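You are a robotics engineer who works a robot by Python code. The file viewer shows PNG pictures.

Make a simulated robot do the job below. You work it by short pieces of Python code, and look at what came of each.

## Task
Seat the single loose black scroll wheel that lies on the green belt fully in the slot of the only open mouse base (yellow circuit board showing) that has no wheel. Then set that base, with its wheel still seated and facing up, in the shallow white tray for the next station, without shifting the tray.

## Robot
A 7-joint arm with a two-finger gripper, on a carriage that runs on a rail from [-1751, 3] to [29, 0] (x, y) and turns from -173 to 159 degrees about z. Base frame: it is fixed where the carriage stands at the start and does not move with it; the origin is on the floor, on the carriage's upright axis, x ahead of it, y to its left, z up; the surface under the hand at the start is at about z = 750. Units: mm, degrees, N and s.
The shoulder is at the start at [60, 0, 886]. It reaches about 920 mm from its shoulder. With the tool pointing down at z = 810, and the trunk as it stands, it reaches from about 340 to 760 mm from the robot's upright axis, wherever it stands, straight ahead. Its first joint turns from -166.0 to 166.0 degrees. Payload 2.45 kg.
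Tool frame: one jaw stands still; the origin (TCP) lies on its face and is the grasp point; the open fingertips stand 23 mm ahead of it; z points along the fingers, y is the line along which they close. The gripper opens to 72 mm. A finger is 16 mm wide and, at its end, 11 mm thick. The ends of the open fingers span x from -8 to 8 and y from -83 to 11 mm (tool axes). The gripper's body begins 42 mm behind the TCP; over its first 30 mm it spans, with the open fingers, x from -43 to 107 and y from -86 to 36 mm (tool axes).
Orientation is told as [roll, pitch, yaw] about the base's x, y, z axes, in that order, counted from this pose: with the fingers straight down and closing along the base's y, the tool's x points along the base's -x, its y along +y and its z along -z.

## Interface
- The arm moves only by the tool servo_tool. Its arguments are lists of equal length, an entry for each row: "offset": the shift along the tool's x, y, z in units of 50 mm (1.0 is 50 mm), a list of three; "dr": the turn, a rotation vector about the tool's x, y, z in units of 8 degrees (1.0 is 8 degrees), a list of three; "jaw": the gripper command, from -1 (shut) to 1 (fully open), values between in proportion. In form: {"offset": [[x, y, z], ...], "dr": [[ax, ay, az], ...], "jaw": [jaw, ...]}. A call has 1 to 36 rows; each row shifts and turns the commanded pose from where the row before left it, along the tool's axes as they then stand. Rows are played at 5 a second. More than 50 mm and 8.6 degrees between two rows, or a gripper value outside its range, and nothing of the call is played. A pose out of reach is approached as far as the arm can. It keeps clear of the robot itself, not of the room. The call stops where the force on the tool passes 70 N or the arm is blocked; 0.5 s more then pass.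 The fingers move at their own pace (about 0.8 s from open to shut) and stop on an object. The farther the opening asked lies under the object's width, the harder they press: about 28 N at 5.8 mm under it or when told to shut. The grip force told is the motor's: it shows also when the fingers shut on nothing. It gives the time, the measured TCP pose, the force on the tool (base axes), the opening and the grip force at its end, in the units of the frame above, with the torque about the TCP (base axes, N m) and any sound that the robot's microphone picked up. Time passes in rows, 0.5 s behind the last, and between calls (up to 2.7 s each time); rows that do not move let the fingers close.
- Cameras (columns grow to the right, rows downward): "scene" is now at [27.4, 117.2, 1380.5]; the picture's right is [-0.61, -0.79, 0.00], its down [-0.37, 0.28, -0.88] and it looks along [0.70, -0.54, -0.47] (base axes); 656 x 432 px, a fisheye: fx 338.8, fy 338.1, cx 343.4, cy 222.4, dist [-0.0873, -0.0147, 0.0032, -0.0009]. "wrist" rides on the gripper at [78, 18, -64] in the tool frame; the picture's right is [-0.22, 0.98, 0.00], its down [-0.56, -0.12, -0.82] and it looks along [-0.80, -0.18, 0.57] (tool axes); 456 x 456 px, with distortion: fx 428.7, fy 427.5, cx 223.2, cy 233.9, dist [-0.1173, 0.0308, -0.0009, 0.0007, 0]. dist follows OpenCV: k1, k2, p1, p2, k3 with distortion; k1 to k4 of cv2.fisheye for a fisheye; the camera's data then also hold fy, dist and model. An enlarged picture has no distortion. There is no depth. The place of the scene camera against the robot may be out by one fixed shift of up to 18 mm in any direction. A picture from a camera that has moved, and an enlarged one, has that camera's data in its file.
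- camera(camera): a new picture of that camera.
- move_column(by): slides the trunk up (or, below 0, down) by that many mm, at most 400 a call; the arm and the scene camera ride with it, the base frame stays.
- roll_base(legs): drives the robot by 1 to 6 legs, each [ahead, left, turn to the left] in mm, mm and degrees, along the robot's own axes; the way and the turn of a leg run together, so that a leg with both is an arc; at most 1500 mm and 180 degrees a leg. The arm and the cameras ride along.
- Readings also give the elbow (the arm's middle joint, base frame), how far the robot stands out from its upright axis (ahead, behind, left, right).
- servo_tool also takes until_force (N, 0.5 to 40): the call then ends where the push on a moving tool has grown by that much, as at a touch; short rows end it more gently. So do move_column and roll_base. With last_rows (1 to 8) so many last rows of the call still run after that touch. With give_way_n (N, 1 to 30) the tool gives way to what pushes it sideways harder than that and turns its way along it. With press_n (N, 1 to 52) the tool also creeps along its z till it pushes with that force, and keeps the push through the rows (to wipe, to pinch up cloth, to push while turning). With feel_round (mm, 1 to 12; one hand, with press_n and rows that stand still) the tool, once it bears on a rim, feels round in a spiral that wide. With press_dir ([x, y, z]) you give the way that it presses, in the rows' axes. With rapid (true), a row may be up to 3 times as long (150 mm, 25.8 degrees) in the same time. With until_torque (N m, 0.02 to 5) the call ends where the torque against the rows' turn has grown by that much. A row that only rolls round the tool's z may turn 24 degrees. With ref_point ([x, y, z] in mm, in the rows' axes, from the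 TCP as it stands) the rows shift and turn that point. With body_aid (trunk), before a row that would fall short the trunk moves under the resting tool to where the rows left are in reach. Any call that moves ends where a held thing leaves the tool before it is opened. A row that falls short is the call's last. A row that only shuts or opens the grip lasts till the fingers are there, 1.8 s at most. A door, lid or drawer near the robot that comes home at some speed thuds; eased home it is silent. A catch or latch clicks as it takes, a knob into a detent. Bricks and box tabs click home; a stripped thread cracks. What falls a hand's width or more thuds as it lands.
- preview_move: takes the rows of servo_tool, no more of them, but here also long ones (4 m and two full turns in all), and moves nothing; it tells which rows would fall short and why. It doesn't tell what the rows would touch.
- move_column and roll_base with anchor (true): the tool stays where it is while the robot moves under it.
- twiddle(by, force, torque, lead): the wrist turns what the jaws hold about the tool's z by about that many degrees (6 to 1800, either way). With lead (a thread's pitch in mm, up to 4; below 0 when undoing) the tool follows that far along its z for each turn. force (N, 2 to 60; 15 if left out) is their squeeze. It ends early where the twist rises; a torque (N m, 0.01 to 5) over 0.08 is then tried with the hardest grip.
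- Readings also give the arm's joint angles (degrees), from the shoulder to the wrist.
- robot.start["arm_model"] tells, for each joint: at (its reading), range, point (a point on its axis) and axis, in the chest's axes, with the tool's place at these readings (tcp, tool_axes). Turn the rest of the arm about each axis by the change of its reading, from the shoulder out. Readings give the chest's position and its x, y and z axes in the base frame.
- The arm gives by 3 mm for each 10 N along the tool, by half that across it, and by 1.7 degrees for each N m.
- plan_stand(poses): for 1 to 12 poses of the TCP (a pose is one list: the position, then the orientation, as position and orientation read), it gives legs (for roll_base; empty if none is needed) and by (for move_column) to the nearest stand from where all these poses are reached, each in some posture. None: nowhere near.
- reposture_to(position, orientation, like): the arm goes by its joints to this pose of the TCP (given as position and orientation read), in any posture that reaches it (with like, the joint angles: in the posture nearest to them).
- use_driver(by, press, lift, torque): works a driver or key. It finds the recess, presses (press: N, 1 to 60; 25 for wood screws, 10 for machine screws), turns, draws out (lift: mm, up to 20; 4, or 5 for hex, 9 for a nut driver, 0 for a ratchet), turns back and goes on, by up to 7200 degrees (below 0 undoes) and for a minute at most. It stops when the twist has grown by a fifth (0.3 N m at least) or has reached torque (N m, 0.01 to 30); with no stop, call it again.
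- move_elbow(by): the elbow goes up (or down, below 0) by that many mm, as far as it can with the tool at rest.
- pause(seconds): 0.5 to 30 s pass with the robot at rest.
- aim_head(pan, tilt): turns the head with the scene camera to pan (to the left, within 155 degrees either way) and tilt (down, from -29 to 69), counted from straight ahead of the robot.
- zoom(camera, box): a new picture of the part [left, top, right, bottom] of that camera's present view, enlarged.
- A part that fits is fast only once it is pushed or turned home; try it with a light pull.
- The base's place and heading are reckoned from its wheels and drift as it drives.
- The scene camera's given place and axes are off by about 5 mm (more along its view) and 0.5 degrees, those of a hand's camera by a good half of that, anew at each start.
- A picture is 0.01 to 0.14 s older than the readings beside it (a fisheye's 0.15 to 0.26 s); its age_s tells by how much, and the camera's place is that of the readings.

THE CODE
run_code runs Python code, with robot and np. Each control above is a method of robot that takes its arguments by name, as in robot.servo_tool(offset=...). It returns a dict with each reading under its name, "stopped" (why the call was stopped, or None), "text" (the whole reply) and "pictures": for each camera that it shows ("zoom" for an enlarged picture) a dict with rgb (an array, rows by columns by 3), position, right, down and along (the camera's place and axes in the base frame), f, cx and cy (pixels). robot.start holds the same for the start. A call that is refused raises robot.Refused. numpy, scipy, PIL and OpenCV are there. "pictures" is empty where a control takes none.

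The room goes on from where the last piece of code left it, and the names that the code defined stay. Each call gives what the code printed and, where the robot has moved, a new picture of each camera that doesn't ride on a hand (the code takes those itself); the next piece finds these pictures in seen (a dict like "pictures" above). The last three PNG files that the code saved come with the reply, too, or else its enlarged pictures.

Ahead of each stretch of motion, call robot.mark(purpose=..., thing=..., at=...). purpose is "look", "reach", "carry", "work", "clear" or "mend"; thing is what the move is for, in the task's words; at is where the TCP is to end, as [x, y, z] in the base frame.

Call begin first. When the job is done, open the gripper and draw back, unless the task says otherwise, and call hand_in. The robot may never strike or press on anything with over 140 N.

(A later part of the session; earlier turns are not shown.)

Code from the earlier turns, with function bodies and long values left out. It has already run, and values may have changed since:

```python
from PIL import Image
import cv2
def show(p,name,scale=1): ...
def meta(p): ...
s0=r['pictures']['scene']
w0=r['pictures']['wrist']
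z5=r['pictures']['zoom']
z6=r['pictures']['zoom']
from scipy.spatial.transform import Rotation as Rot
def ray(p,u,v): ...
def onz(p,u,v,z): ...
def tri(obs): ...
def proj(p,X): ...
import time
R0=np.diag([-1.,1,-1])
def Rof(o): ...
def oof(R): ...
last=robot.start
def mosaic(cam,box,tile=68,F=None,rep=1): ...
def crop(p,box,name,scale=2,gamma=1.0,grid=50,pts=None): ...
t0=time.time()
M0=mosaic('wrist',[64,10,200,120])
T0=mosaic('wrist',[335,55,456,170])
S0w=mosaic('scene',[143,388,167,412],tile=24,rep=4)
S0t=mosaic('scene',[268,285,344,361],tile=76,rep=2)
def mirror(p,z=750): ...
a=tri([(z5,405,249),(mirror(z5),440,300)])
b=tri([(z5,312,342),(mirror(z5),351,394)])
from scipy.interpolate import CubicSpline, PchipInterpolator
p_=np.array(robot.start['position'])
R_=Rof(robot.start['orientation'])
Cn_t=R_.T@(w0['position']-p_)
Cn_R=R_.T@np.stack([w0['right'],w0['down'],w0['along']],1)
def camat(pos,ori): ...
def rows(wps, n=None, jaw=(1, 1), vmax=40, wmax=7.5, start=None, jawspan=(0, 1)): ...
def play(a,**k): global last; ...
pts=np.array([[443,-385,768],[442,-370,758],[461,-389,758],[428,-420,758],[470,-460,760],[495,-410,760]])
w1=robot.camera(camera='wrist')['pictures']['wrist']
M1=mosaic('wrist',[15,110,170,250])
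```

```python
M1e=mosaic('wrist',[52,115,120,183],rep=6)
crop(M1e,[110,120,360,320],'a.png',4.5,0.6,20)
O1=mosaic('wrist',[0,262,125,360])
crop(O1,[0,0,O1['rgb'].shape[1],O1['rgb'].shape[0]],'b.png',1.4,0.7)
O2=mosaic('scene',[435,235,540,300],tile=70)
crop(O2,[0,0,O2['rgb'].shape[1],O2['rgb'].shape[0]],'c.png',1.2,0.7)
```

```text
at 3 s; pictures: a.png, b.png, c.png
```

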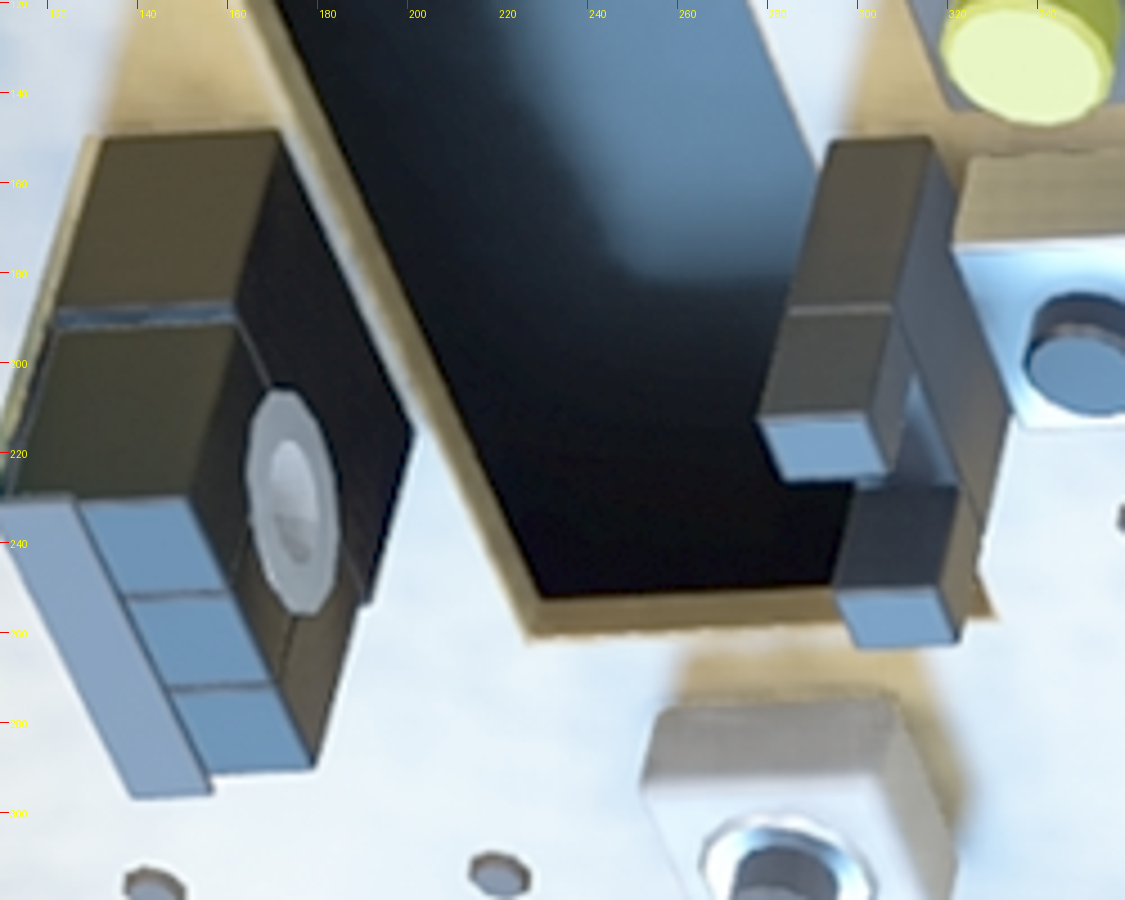

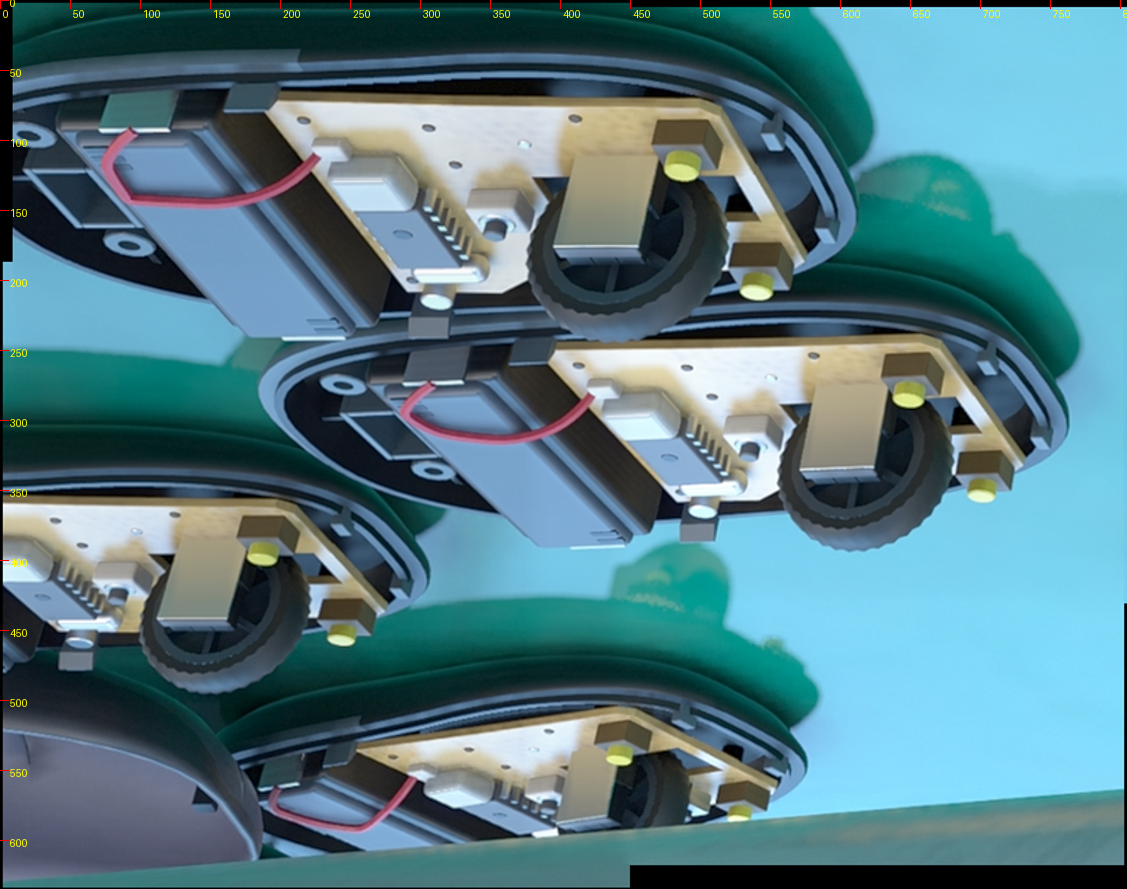

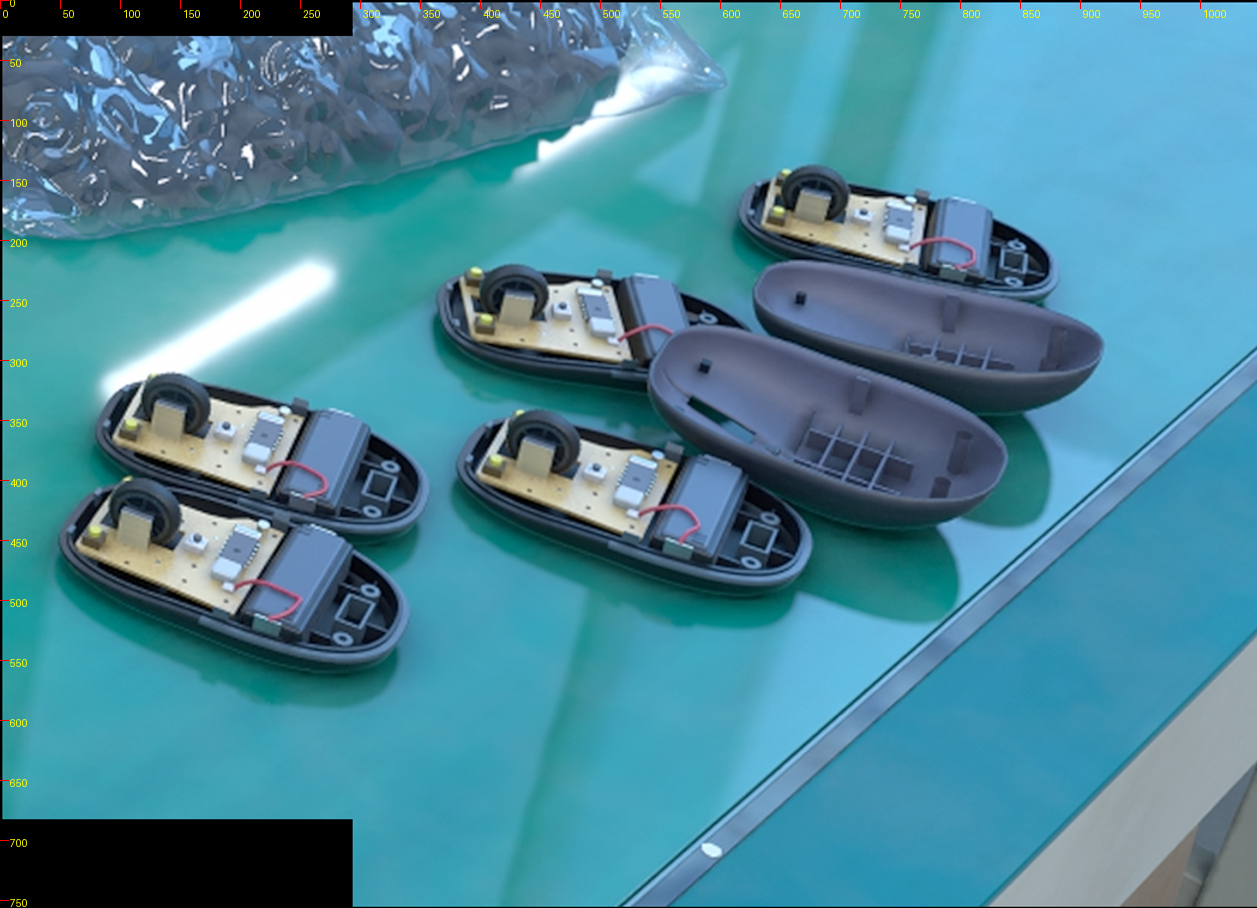

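```python
crop(M0,[490,200,740,460],'a.png',4.5,0.6,20)
crop(M1,[330,110,600,360],'b.png',4.5,0.6,20)
def blob(p,u,v,r=12,dark=True,ch=0):
    for it in range(3):
        x0,y0=int(round(u)),int(round(v));a=p['rgb'][y0-r:y0+r+1,x0-r:x0+r+1,ch].astype(float)
        yy,xx=np.mgrid[-r:r+1,-r:r+1];rr=np.hypot(xx,yy)
        bg=np.median(a[(rr>r-2)&(rr<=r)]);fg=np.median(a[rr<r/4])
        w=np.clip(((a-bg)/(fg-bg)-0.25)*2,0,1)*(rr<=r)
        u=x0+(w*xx).sum()/w.sum();v=y0+(w*yy).sum()/w.sum()
    return (round(u,2),round(v,2))
v0={'v1':(492,183),'v2':(390,271),'v3':(294,314),'v4':(440,329),'v5':(611,409),'v6':(581,470)}
v1={'v1':(309,243),'v2':(385,359),'v3':(409,442),'v4':(462,355),'v5':(606,277),'v6':(671,333)}
ob0={k:blob(M0,*v,r=10) for k,v in v0.items()};ob1={k:blob(M1,*v) for k,v in v1.items()}
for k in ob0: print(k,ob0[k],ob1[k],tri([(M0,*ob0[k]),(M1,*ob1[k])]))
p_=np.array(last['position']);R_=Rof(last['orientation'])
print(R_.T@(w1['position']-p_)); print(np.round(R_.T@np.stack([w1['right'],w1['down'],w1['along']],1),4).tolist(),np.round(Cn_R,4).tolist())
```

```text
v1 (np.float64(491.78), np.float64(183.25)) (np.float64(309.52), np.float64(243.48)) (array([ 430.26, -386.27,  761.99]), [1.19, 1.19])
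v2 (np.float64(389.82), np.float64(271.23)) (np.float64(385.17), np.float64(358.8)) (array([ 437.95, -402.56,  761.92]), [1.2, 1.2])
v3 (np.float64(294.11), np.float64(314.24)) (np.float64(409.93), np.float64(442.23)) (array([ 440.62, -416.37,  761.91]), [1.21, 1.21])
v4 (np.float64(439.93), np.float64(328.91)) (np.float64(461.68), np.float64(355.15)) (array([ 446.38, -399.62,  761.92]), [1.23, 1.23])
v5 (np.float64(614.84), np.float64(408.49)) (np.float64(606.26), np.float64(277.04)) (array([ 461.53, -382.28,  762.2 ]), [1.09, 1.09])
v6 (np.float64(580.95), np.float64(470.29)) (np.float64(671.62), np.float64(332.92)) (array([ 469.17, -389.66,  761.81]), [1.25, 1.25])
[ 78.38  15.59 -63.95]
[[-0.2183, -0.5583, -0.8006], [0.9759, -0.1247, -0.1791], [0.0001, -0.8202, 0.5719]] [[-0.2186, -0.5597, -0.7993], [0.9759, -0.126, -0.1786], [-0.0008, -0.8191, 0.5737]]
at 3 s; pictures: a.png, b.png
```

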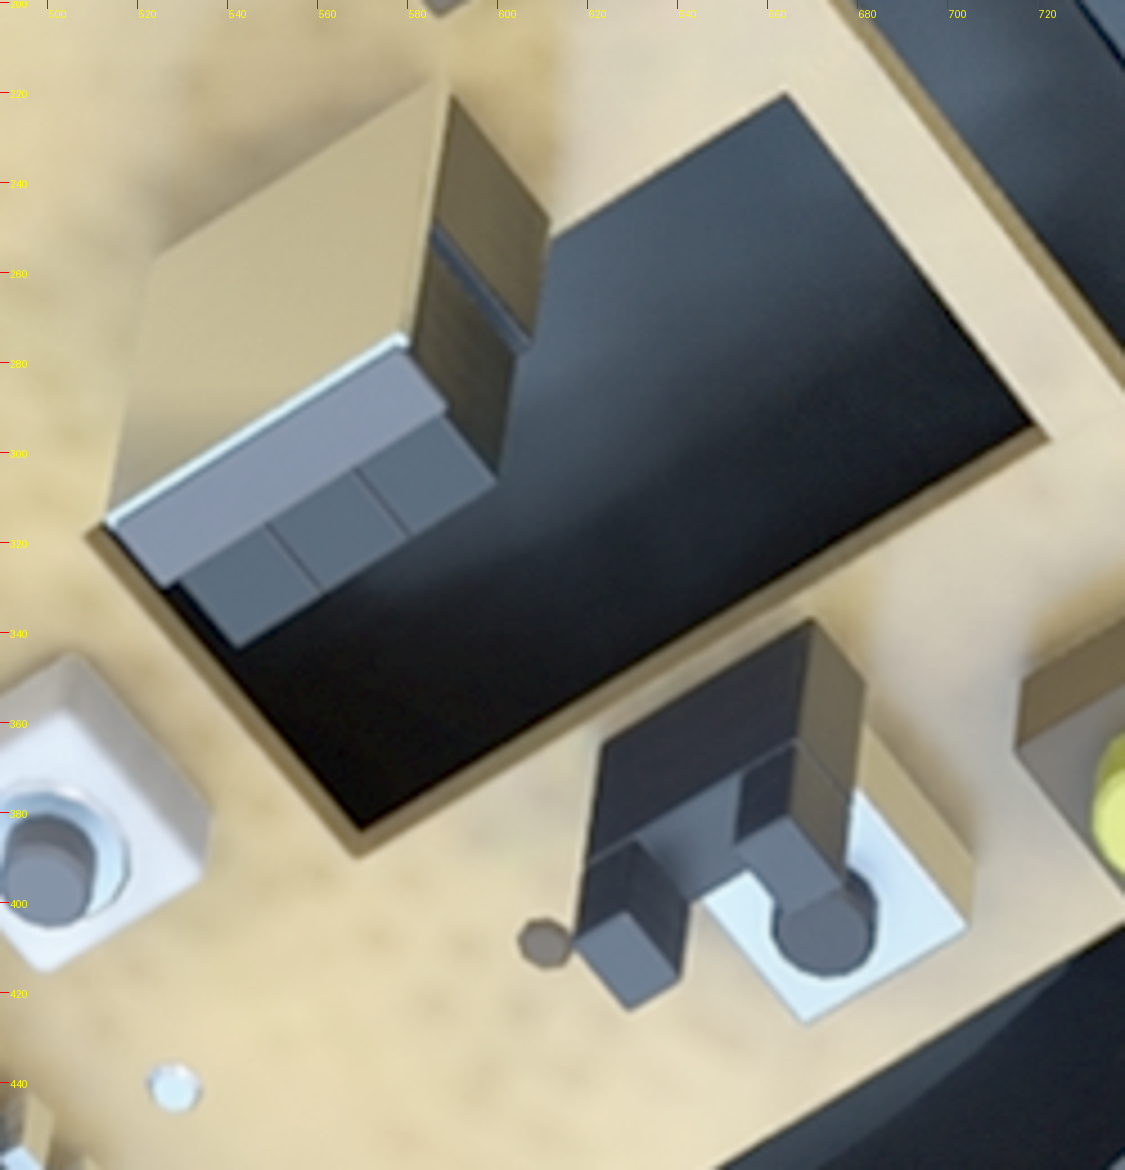

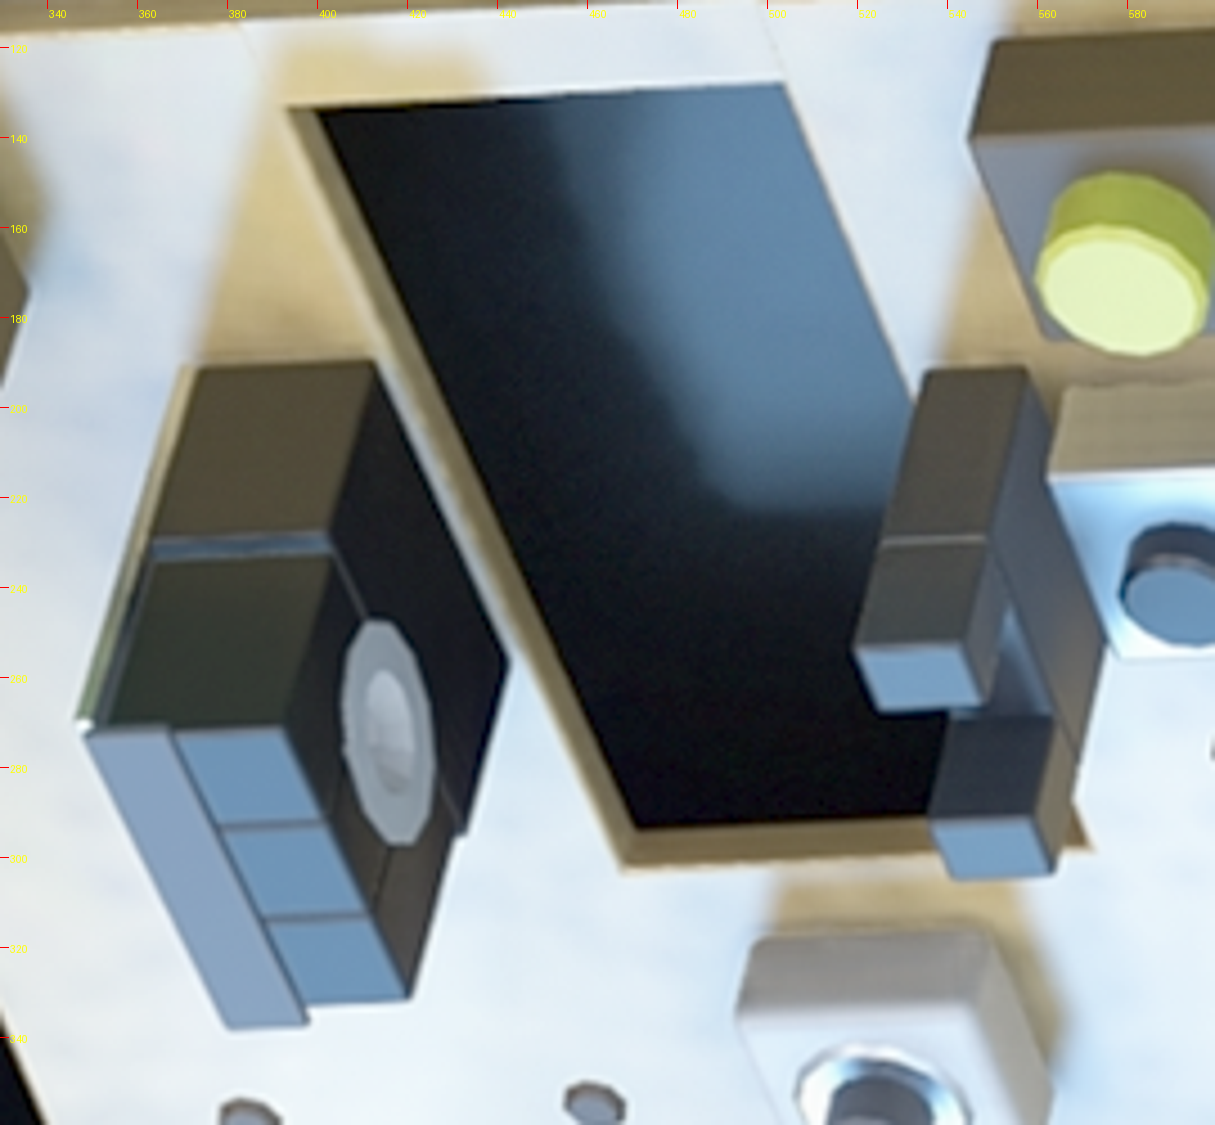

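```python
from scipy.optimize import least_squares
def un(d,l,t,s): return {k:(l+(X+.5)/s-.5,t+(Y+.5)/s-.5) for k,(X,Y) in d.items()}
ob0.update(un(dict(sFE=(786,92),sFK=(1051,437),sRK=(356,860),sRE=(84,536),eTF=(497,482),eT1=(412,536),eT2=(324,593),eTR=(238,649),eBF=(552,218),eLF=(533,343),
 kBiF=(811,617),kBoF=(866,683),kBiR=(602,745),kLiF=(797,738),kLiR=(586,864),kNiR=(635,838),kNoR=(690,903),
 pFiF=(787,814),pFiR=(735,845),pFoF=(843,880),pRiF=(626,910),pRiR=(573,944),pRoF=(681,978),pRoR=(628,1011),v5=(545,943)),490,200,4.5))
ob1.update(un(dict(sFE=(286,106),sFK=(784,82),sRE=(621,873),sRK=(1095,851),eTF=(285,726),eT1=(324,822),eT2=(369,913),eTR=(411,999),eBF=(374,360),eBR=(510,661),eLF=(328,533),eLR=(466,835),
 kBiF=(924,369),kBoF=(1026,366),kBoR=(1106,640),kLiF=(881,541),kLoF=(987,537),pFiF=(854,647),pFoF=(960,643),pFiR=(877,713),pFoR=(984,708),pRiF=(928,820),pRoF=(1035,816),pRiR=(950,881),pRoR=(1056,875),kNoR=(1052,713),ring=(389,732)),330,110,4.5))
G0=dict(s0=.5,s1=12,sF=12,sR=-12,eH=13,eW=4.5,eh=1.4,eBW=5,eL=7,ki=14,ko=16.5,kW=4,kn=2,kL=7,kH=11,rz=8,ra=0.2,
 v1a=-12,v1b=3,v2a=-10,v2b=-15,v3a=-12,v3b=-29,v4a=-1,v4b=-15,v5a=19,v5b=-4,v6a=24,v6b=-13)
def model(g):
    m=dict(sFE=(g['s0'],g['sF'],0),sFK=(g['s1'],g['sF'],0),sRE=(g['s0'],g['sR'],0),sRK=(g['s1'],g['sR'],0),
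     eTF=(0,g['eW'],g['eH']),eTR=(0,-g['eW'],g['eH']),eT1=(0,g['eh'],g['eH']),eT2=(0,-g['eh'],g['eH']),eBF=(0,g['eBW'],0),eBR=(0,-g['eBW'],0),eLF=(0,g['eBW'],g['eL']),eLR=(0,-g['eBW'],g['eL']),ring=(g['ra'],0,g['rz']))
    for io in 'io':
        a=g['k'+io]
        for fr,s in(('F',1),('R',-1)):
            m['kB'+io+fr]=(a,s*g['kW'],0);m['kL'+io+fr]=(a,s*g['kW'],g['kL']);m['kN'+io+fr]=(a,s*g['kn'],g['kL'])
        m['pF'+io+'F']=(a,g['kW'],g['kH']);m['pF'+io+'R']=(a,g['kn'],g['kH']);m['pR'+io+'F']=(a,-g['kn'],g['kH']);m['pR'+io+'R']=(a,-g['kW'],g['kH'])
    for i in range(1,7): m['v%d'%i]=(g['v%da'%i],g['v%db'%i],0.03)
    for k in g:
        if k.endswith('_x'): m[k[:-2]]=(g[k],g[k[:-2]+'_y'],g[k[:-2]+'_z'])
    return {k:np.array(v,float) for k,v in m.items()}
def camR(p):
    A=np.stack([p['right'],p['down'],p['along']],1);U,_,V=np.linalg.svd(A);return U@V
def adj(p,x):
    A=Rot.from_rotvec(x[3:],degrees=True).as_matrix()@camR(p);q=dict(p);q.update(position=p['position']+x[:3],right=A[:,0],down=A[:,1],along=A[:,2]);return q
def pj(p,X):
    X=np.atleast_2d(X)-p['position'];z=X@p['along'];return np.stack([X@p['right']/z*p['f']+p['cx'],X@p['down']/z*p['f']+p['cy']],1)
def Rz(a): return Rot.from_euler('z',a,degrees=True).as_matrix()
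def ba(views,G0,B0):
    ks=list(G0);n=len(ks)
    def res(x):
        m=model(dict(zip(ks,x[:n])));B=x[n:n+4];out=[]
        for i,(p,ob) in enumerate(views):
            c=x[n+4+6*i:n+10+6*i];q=adj(p,c)
            X=np.array([m[k] for k in ob])@Rz(B[3]).T+B[:3]
            w=np.array([2. if k[0]=='v' else 1. for k in ob])[:,None]
            out+=[((pj(q,X)-np.array(list(ob.values())))*w/0.5).ravel(),c[:3]/2,c[3:]/0.3]
        return np.concatenate(out)
    s=least_squares(res,np.r_[[G0[k] for k in ks],B0,np.zeros(6*len(views))],loss='soft_l1',f_scale=2)
    x=s.x;print('rms',np.sqrt(np.mean(s.fun**2))*.5,'max',abs(s.fun).max()*.5)
    return dict(zip(ks,x[:n])),x[n:n+4],[adj(p,x[n+4+6*i:n+10+6*i]) for i,(p,ob) in enumerate(views)],x[n+4:].reshape(-1,6)
G,B,Q,C=ba([(M0,ob0),(M1,ob1)],G0,[443,-382,762,19])
print({k:round(float(v),2) for k,v in G.items()});print(B);print(C)
def loc(X,B=None):
    B=globals()['B'] if B is None else B
    return (np.array(X)-B[:3])@Rz(B[3])
def wor(X,B=None):
    B=globals()['B'] if B is None else B
    return np.array(X)@Rz(B[3]).T+B[:3]
for nm,a,b in [('btnE',(589.5,176),(287,186)),('btnK',(748,381),(579,173)),('dpi',(501,395),(524,363)),('midbtn',(673,406),(593,242)),('post1',(128,468),(540,616)),('post2',(282,618),(751,608)),('cap',(519,558),(736,436)),('chip',(439,447),(575,430))]:
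    X,e=tri([(Q[0],*a),(Q[1],*b)]);print(nm,loc(X),e)
```

```text
rms 0.8947746488697165 max 9.169593079018313
{'s0': 0.46, 's1': 12.17, 'sF': 12.43, 'sR': -11.87, 'eH': 11.89, 'eW': 4.4, 'eh': 1.49, 'eBW': 4.85, 'eL': 5.88, 'ki': 12.8, 'ko': 15.24, 'kW': 3.71, 'kn': 1.83, 'kL': 5.85, 'kH': 9.37, 'rz': 7.45, 'ra': 0.12, 'v1a': -13.84, 'v1b': -2.03, 'v2a': -11.85, 'v2b': -19.87, 'v3a': -13.81, 'v3b': -33.77, 'v4a': -2.93, 'v4b': -19.85, 'v5a': 16.91, 'v5b': -8.91, 'v6a': 21.87, 'v6b': -17.83}
[ 443.16 -379.32  761.74   19.01]
[[-0.44  0.14 -0.8   0.18 -0.04  0.05]
 [ 0.44 -0.14  0.8   0.01 -0.23 -0.02]]
btnE [-10.39  10.4    4.93] [0.01, 0.01]
btnK [20.34 10.45  5.12] [0.02, 0.02]
dpi [  5.97 -17.03   4.56] [0.03, 0.03]
midbtn [18.67  0.03  4.14] [0.03, 0.03]
post1 [ -8.88 -68.34  -1.  ] [0.05, 0.05]
post2 [ 18.88 -68.26  -0.9 ] [0.06, 0.06]
cap [ 26.32 -31.63   3.28] [0.01, 0.01]
chip [  7.99 -29.22   3.5 ] [0.01, 0.01]
at 3 s; pictures: none, as the robot has not moved
```

```python
m=model(G)
for q,ob in zip(Q,(ob0,ob1)):
    print({k:(pj(q,wor(m[k]))[0]-ob[k]).round(1).tolist() for k in ob if abs(pj(q,wor(m[k]))[0]-ob[k]).max()>0.6})
ob1.pop('kBoR')
G,B,Q,C=ba([(M0,ob0),(M1,ob1)],G,B)
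print({k:round(float(v),2) for k,v in G.items()});print(B)
def onplane(p,u,v,P,n):
    o,d=ray(p,u,v);return o+d*((np.array(P)-o)@n)/(d@n)
ax=Rz(B[3])[:,0]
for k,uv in un(dict(o1=(380,620),o2=(401,845),o3=(342,715),o4=(437,760),i1=(385,669),i2=(397,793),i3=(365,720),i4=(417,745)),330,110,4.5).items():
    print(k,loc(onplane(Q[1],*uv,wor([0.12,0,0]),ax)))
crop(T0,[0,0,T0['rgb'].shape[1],T0['rgb'].shape[0]],'a.png',1.3,1)
crop(S0t,[0,0,S0t['rgb'].shape[1],S0t['rgb'].shape[0]],'b.png',1.6,1)
F1=mosaic('wrist',[200,100,285,320])
crop(F1,[0,0,F1['rgb'].shape[1],F1['rgb'].shape[0]],'c.png',0.9,0.7)
```

```text
{'sFK': [0.4, 0.8], 'sRK': [0.1, 0.7], 'eTR': [0.1, -1.0], 'kBiF': [0.2, -0.8], 'kBiR': [-0.6, -0.6], 'kLiR': [-0.9, 0.6], 'kNiR': [0.2, -0.8], 'pFiR': [-0.7, 0.4], 'pFoF': [-0.1, 0.6]}
{'sRE': [0.8, -0.5], 'sRK': [-1.2, -0.3], 'eTF': [-0.8, 0.5], 'kBoR': [2.4, -9.2], 'pFiR': [0.8, -1.1], 'pFoR': [0.0, -1.0], 'pRoF': [-1.0, 0.4]}
rms 0.3849519042314085 max 1.1174725212142675
{'s0': 0.46, 's1': 12.17, 'sF': 12.43, 'sR': -11.89, 'eH': 11.92, 'eW': 4.4, 'eh': 1.49, 'eBW': 4.85, 'eL': 5.9, 'ki': 12.8, 'ko': 15.26, 'kW': 3.71, 'kn': 1.83, 'kL': 5.88, 'kH': 9.4, 'rz': 7.47, 'ra': 0.12, 'v1a': -13.85, 'v1b': -2.03, 'v2a': -11.88, 'v2b': -19.9, 'v3a': -13.85, 'v3b': -33.8, 'v4a': -2.95, 'v4b': -19.87, 'v5a': 16.9, 'v5b': -8.94, 'v6a': 21.86, 'v6b': -17.86}
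[ 443.13 -379.45  761.52   19.05]
o1 [0.12 1.74 5.54]
o2 [ 0.12 -1.87  9.31]
o3 [0.12 2.22 9.22]
o4 [ 0.12 -2.44  5.88]
i1 [0.12 0.93 6.34]
i2 [ 0.12 -1.07  8.39]
i3 [0.12 1.18 8.3 ]
i4 [ 0.12 -1.37  6.48]
at 3 s; pictures: a.png, b.png, c.png
```

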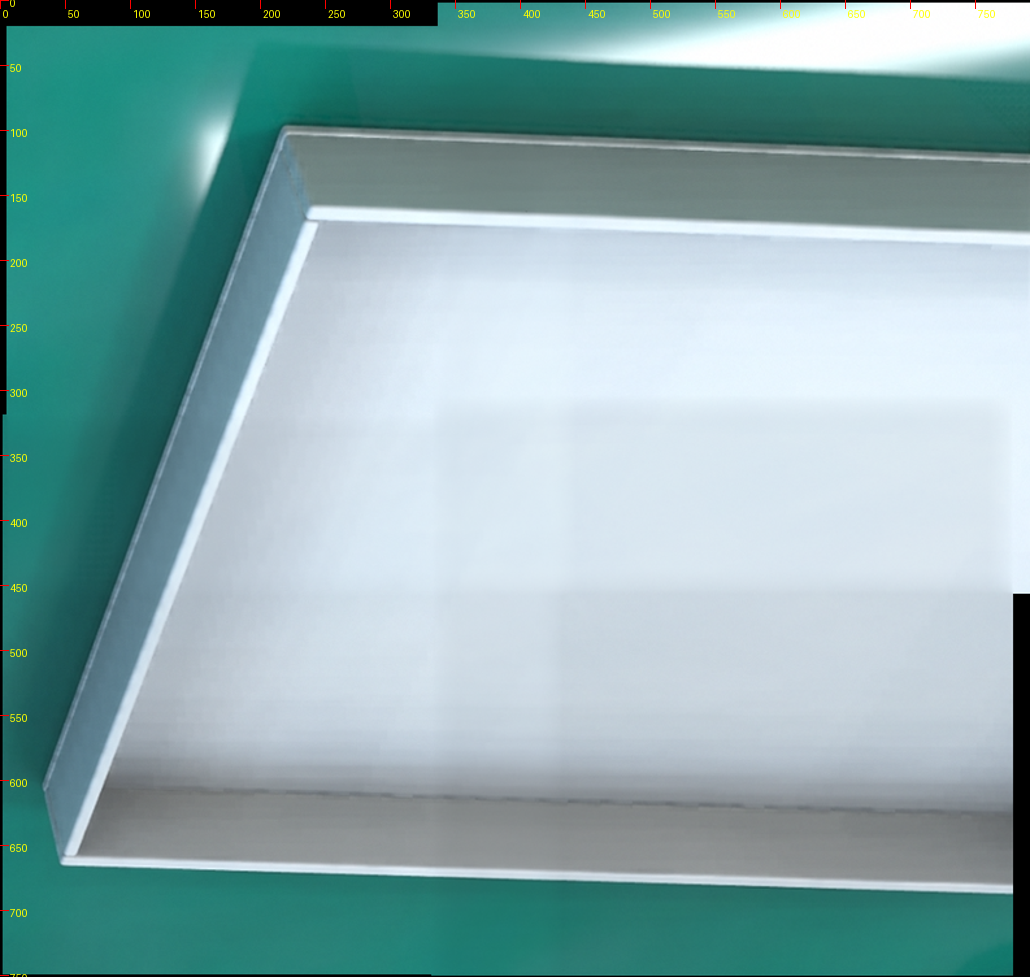

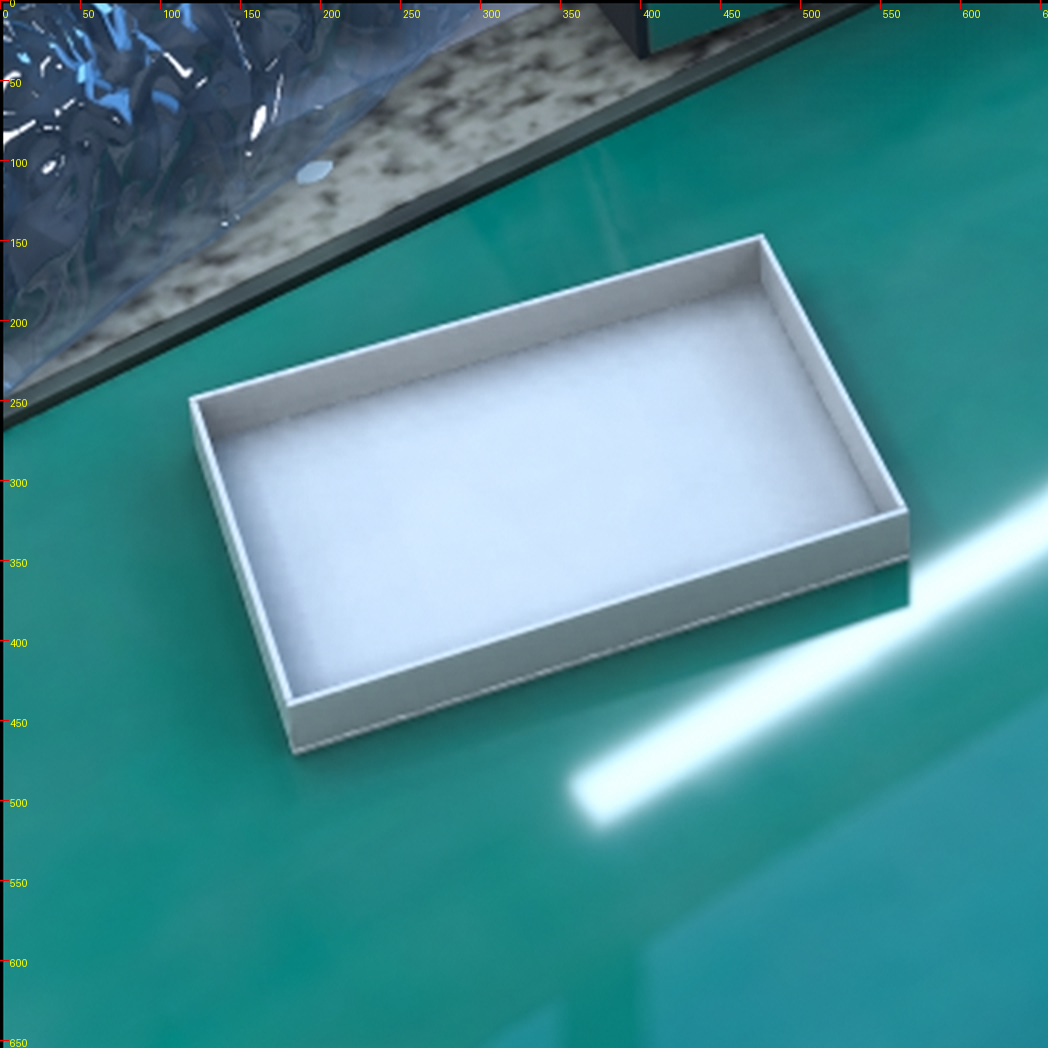

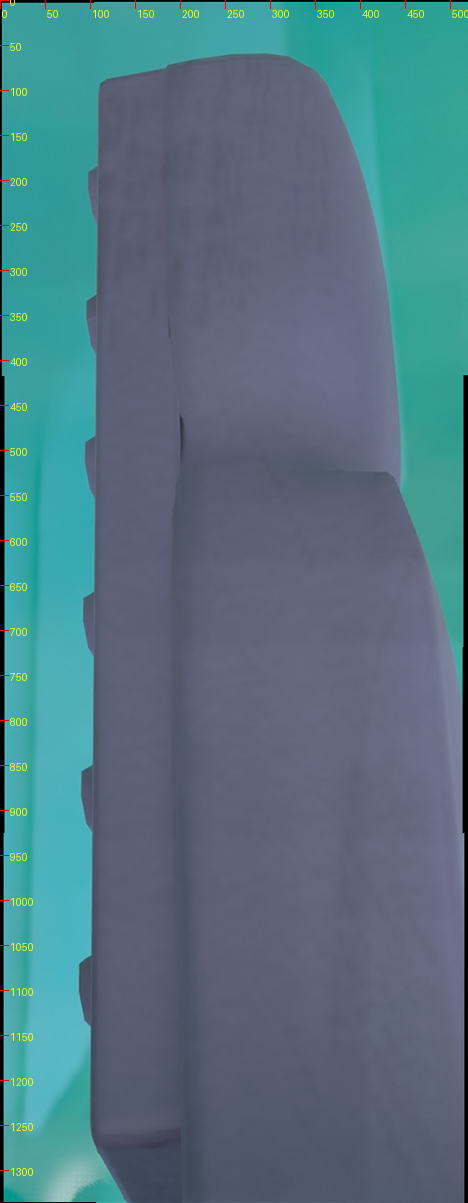

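```python
F1m=mosaic('wrist',[0,170,60,230],rep=2)
crop(F1m,[0,0,F1m['rgb'].shape[1],F1m['rgb'].shape[0]],'a.png',2,0.7)
T0a=adj(T0,C[0])
zb=750
tb1=onz(T0a,217,96,zb);tb2=onz(T0a,33,604,zb)
def above(p,u,v,X):
    o,d=ray(p,u,v);t=((X-o)[:2]@d[:2])/(d[:2]@d[:2]);return o+d*t
tt1=above(T0a,237,157,tb1);tt2=above(T0a,47,664,tb2);print(tb1,tb2,tt1,tt2,np.linalg.norm(tt1-tt2))
cor=[(z6,(339,396),wor([-10.39,10.4,5])),(z6,(258,360),wor([20.34,10.45,5])),(S0t,(568,349),tb1),(S0t,(567.5,319),tt1),(S0t,(477,146),tt2)]
def res(x): return np.concatenate([(pj(adj(p,x),X)[0]-uv)/2 for p,uv,X in cor]+[x[:3]/10,x[3:]/0.4])
s=least_squares(res,np.zeros(6));SC=s.x;print(SC,s.fun)
q=adj(z5,SC)
a=tri([(q,406,249),(mirror(q),441,301)]);b=tri([(q,311,343),(mirror(q),350,395)]);print(a,b,np.linalg.norm(a[0]-b[0]),np.degrees(np.arctan2(*(a[0]-b[0])[[1,0]])))
print('wheel',onz(q,344.5,310,761.2))
q=adj(S0t,SC)
TC=np.array([onz(q,*uv,tt1[2]) for uv in[(118,249),(477,146),(567.5,319),(180,441)]]);print(TC,np.linalg.norm(np.roll(TC,1,0)-TC,axis=1),TC.mean(0))
```

```text
[ 500.76 -219.7   750.  ] [ 587.02 -242.95  750.  ] [ 500.8  -219.82  763.2 ] [ 587.01 -242.93  763.4 ] 89.25770559505057
[ -5.46   6.44 -12.25   0.33   0.25   0.  ] [ 0.07 -0.2  -0.1   0.46  0.02 -0.27  0.11  0.04 -0.12  0.08 -0.55  0.64 -1.23  0.83  0.62  0.01]
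(array([517.25, 269.23, 761.09]), [0.07, 0.07]) (array([507.37, 287.29, 761.25]), [0.13, 0.13]) 20.589503027140996 -61.332943831875795
wheel [510.72 281.15 761.2 ]
[[ 620.16 -117.6   763.2 ]
 [ 587.21 -243.16  763.2 ]
 [ 500.87 -219.78  763.2 ]
 [ 534.06  -94.56  763.2 ]] [ 89.13 129.81  89.44 129.55] [ 560.57 -168.78  763.2 ]
at 3 s; pictures: a.png
```

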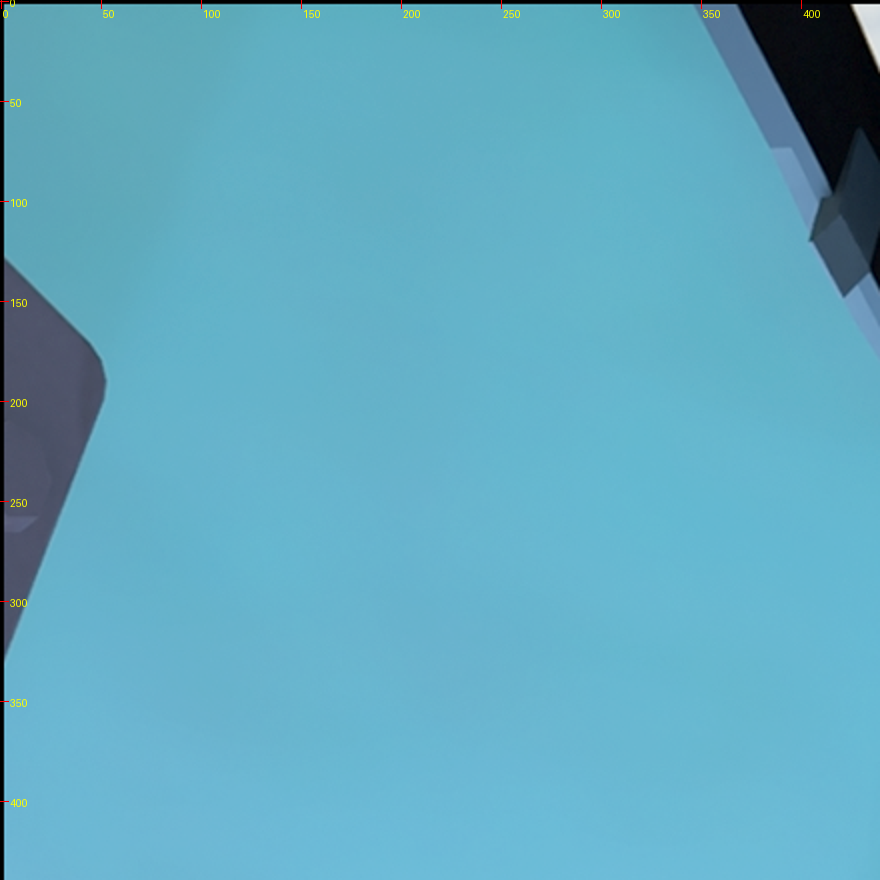

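```python
q=adj(s0,SC);print('bag',onz(q,200,365,750),onz(q,236,305,800),onz(q,190,320,800))
play(rows([((512,150,885),(0,0,-61)),((524,288.5,820),(0,0,-61))],jaw=(1,-0.05),jawspan=(0.3,0.9),vmax=42))
w2=robot.camera(camera='wrist')['pictures']['wrist'];show(w2,'w.png',2)
M2=mosaic('wrist',[70,0,290,200])
crop(M2,[0,0,M2['rgb'].shape[1],M2['rgb'].shape[0]],'a.png',0.8,0.7)
S2b=mosaic('scene',[384,286,424,322],tile=40,rep=4)
S2w=mosaic('scene',[140,370,180,410],tile=40,rep=4)
crop(S2w,[0,0,656,656],'b.png',1.5,0.7)
```

```text
bag [575.26 129.2  750.  ] [675.16 -31.36 800.  ] [685.89 101.21 800.  ]
t: 7.5
position: [526.2, 289.4, 819.8]
orientation: [-0.1, -0.1, -60.9]
ft_force: [-0.3, -0.3, -0.8]
torque: [-0.01, -0.03, 0.0]
finger_gap: 33.9
grip_force: 0.1
joint angles: [-32.9, 37.7, -1.7, 93.0, -14.3, 57.7, 76.4]
elbow: [295.9, 150.6, 1183.7]
joints allow a turn about the tool's z of: [200.0, -280.0]
trunk travel left (down, up): [-369.0, 221.0]
robot x, y, heading: [-1.2, 1.6, 0.1]
stands out: [585.0, 1962.0, 394.0, 218.0]
chest position: [-0.3, 0.3, 886.0]
chest axes: [[1.0, 0.0, 0.0], [0.0, 1.0, 0.0001], [0.0, -0.0001, 1.0]]
head pan, tilt: [-37.7, 27.8]
at 7 s; pictures: scene, w.png, a.png, b.png
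```

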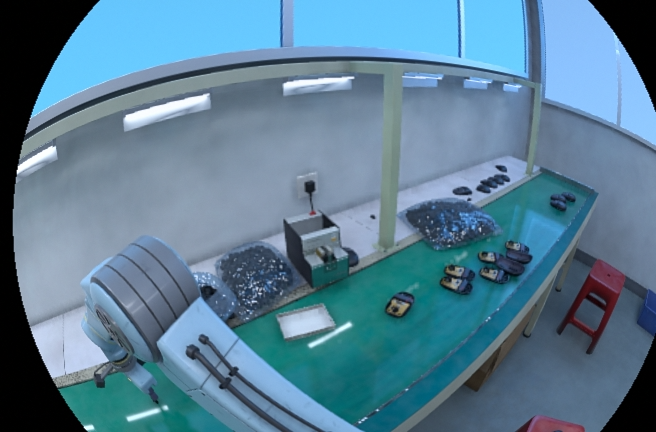

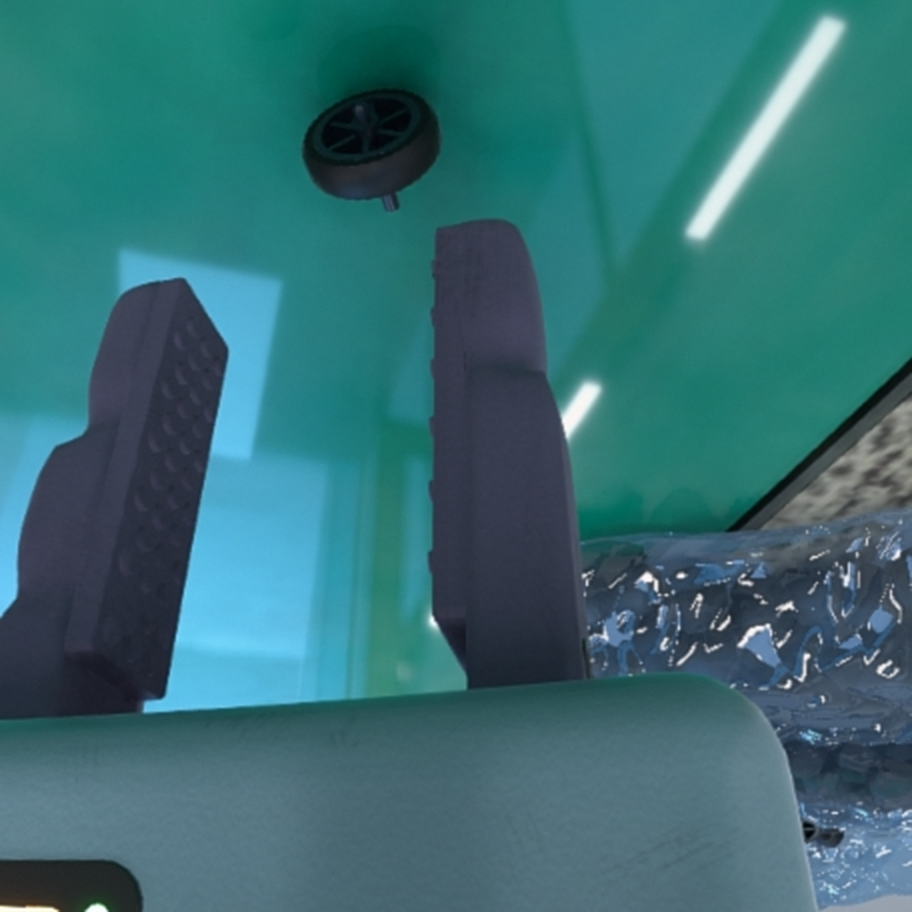

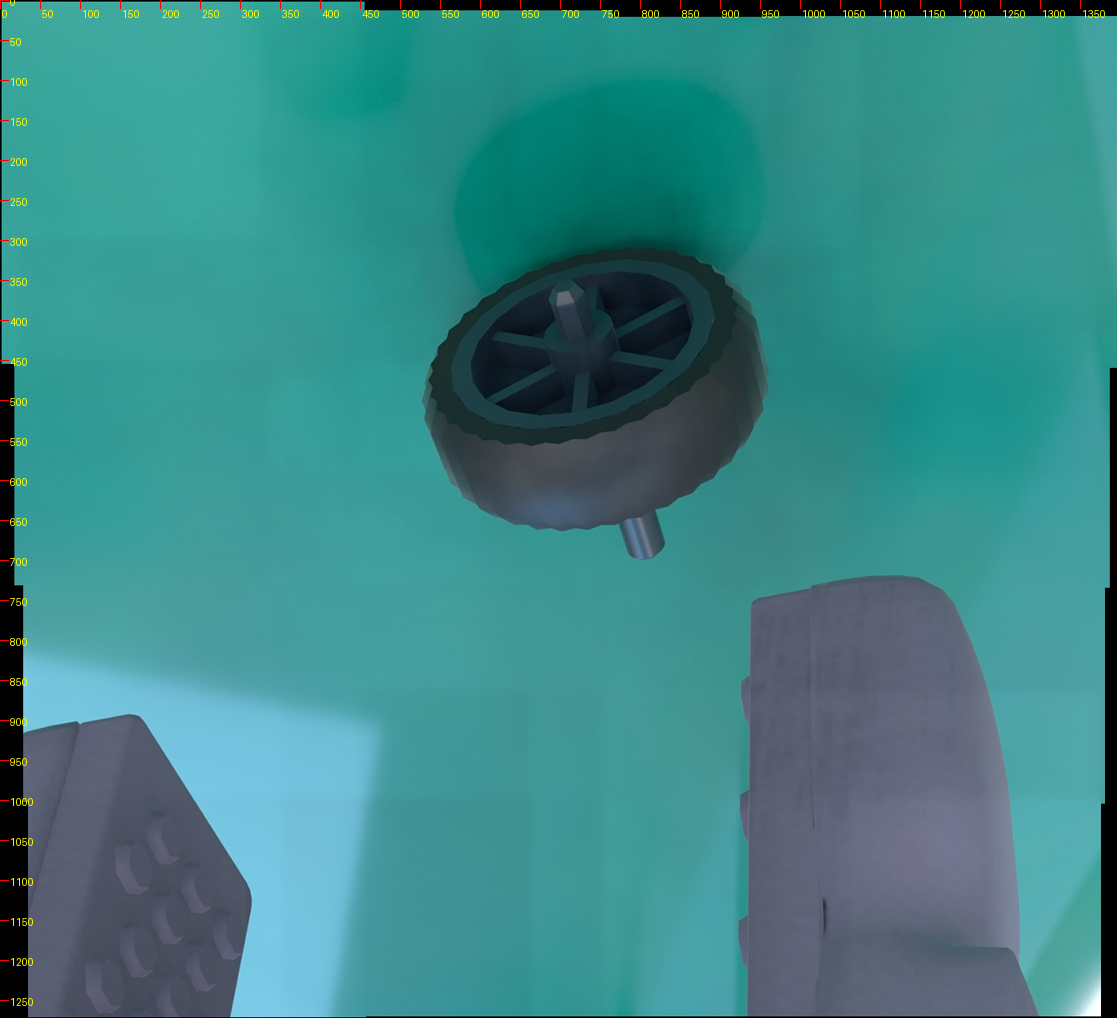

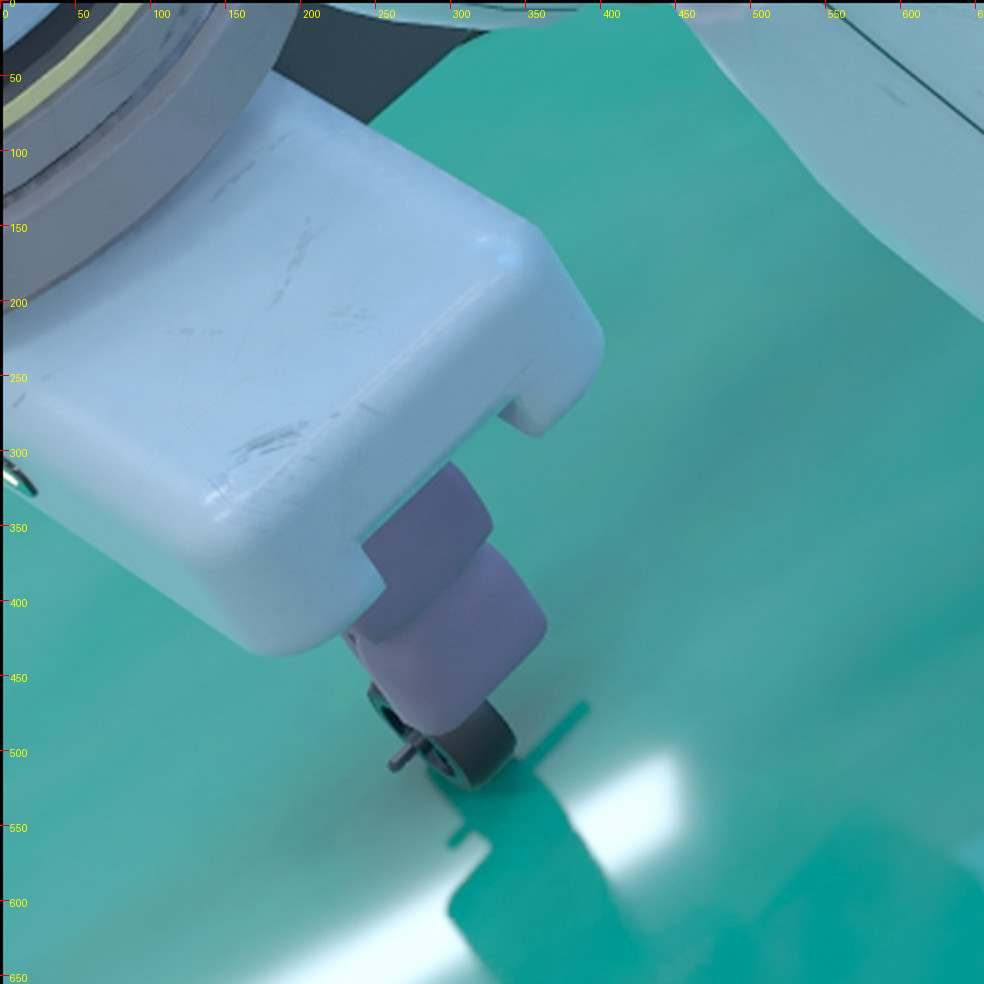

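```python
M2w=mosaic('wrist',[148,38,224,114],tile=76,rep=6)
print(M2w['rgb'].shape)
crop(M2w,[0,0,510,480],'a.png',2.4,0.55,20)
F2=mosaic('wrist',[20,130,130,355])
crop(F2,[0,0,F2['rgb'].shape[1],F2['rgb'].shape[0]],'b.png',0.9,0.7)
p_=np.array(last['position']);R_=Rof(last['orientation'])
print(R_.T@(w2['position']-p_),w2['position']); A2=R_.T@camR(w2);print(np.round(A2,4).tolist())
A1=Rof(M1['ori']).T@camR(w1)
CR=Rot.from_matrix([Cn_R,A1,A2]).mean().as_matrix();Ct=np.array([78,18,-64.])
def intool(p,x=np.zeros(6)):
    q=dict(p);q.update(position=Ct,right=CR[:,0],down=CR[:,1],along=CR[:,2]);return adj(q,x)
print(pj(intool(M2),[[8,0,23],[8,-33.9,23],[-8,-33.9,23]]),pj(intool(F1m),[[-8,-71.8,23]]))
print(onz(M2,706,372,761.2),onz(M2,806,682,761.2),onz(M2,727,433,761.2))
```

```text
(483, 483, 3)
[ 76.58  16.94 -64.66] [503.8 364.7 884.3]
[[-0.2183, -0.5577, -0.8009], [0.9759, -0.1263, -0.1781], [-0.0018, -0.8204, 0.5718]]
[[ 917.59  769.51]
 [ 181.79  901.81]
 [ 331.21 1138.87]] [[ 71.61 201.71]]
[512.41 287.04 761.2 ] [521.93 269.5  761.2 ] [514.18 283.91 761.2 ]
at 7 s; pictures: a.png, b.png
```

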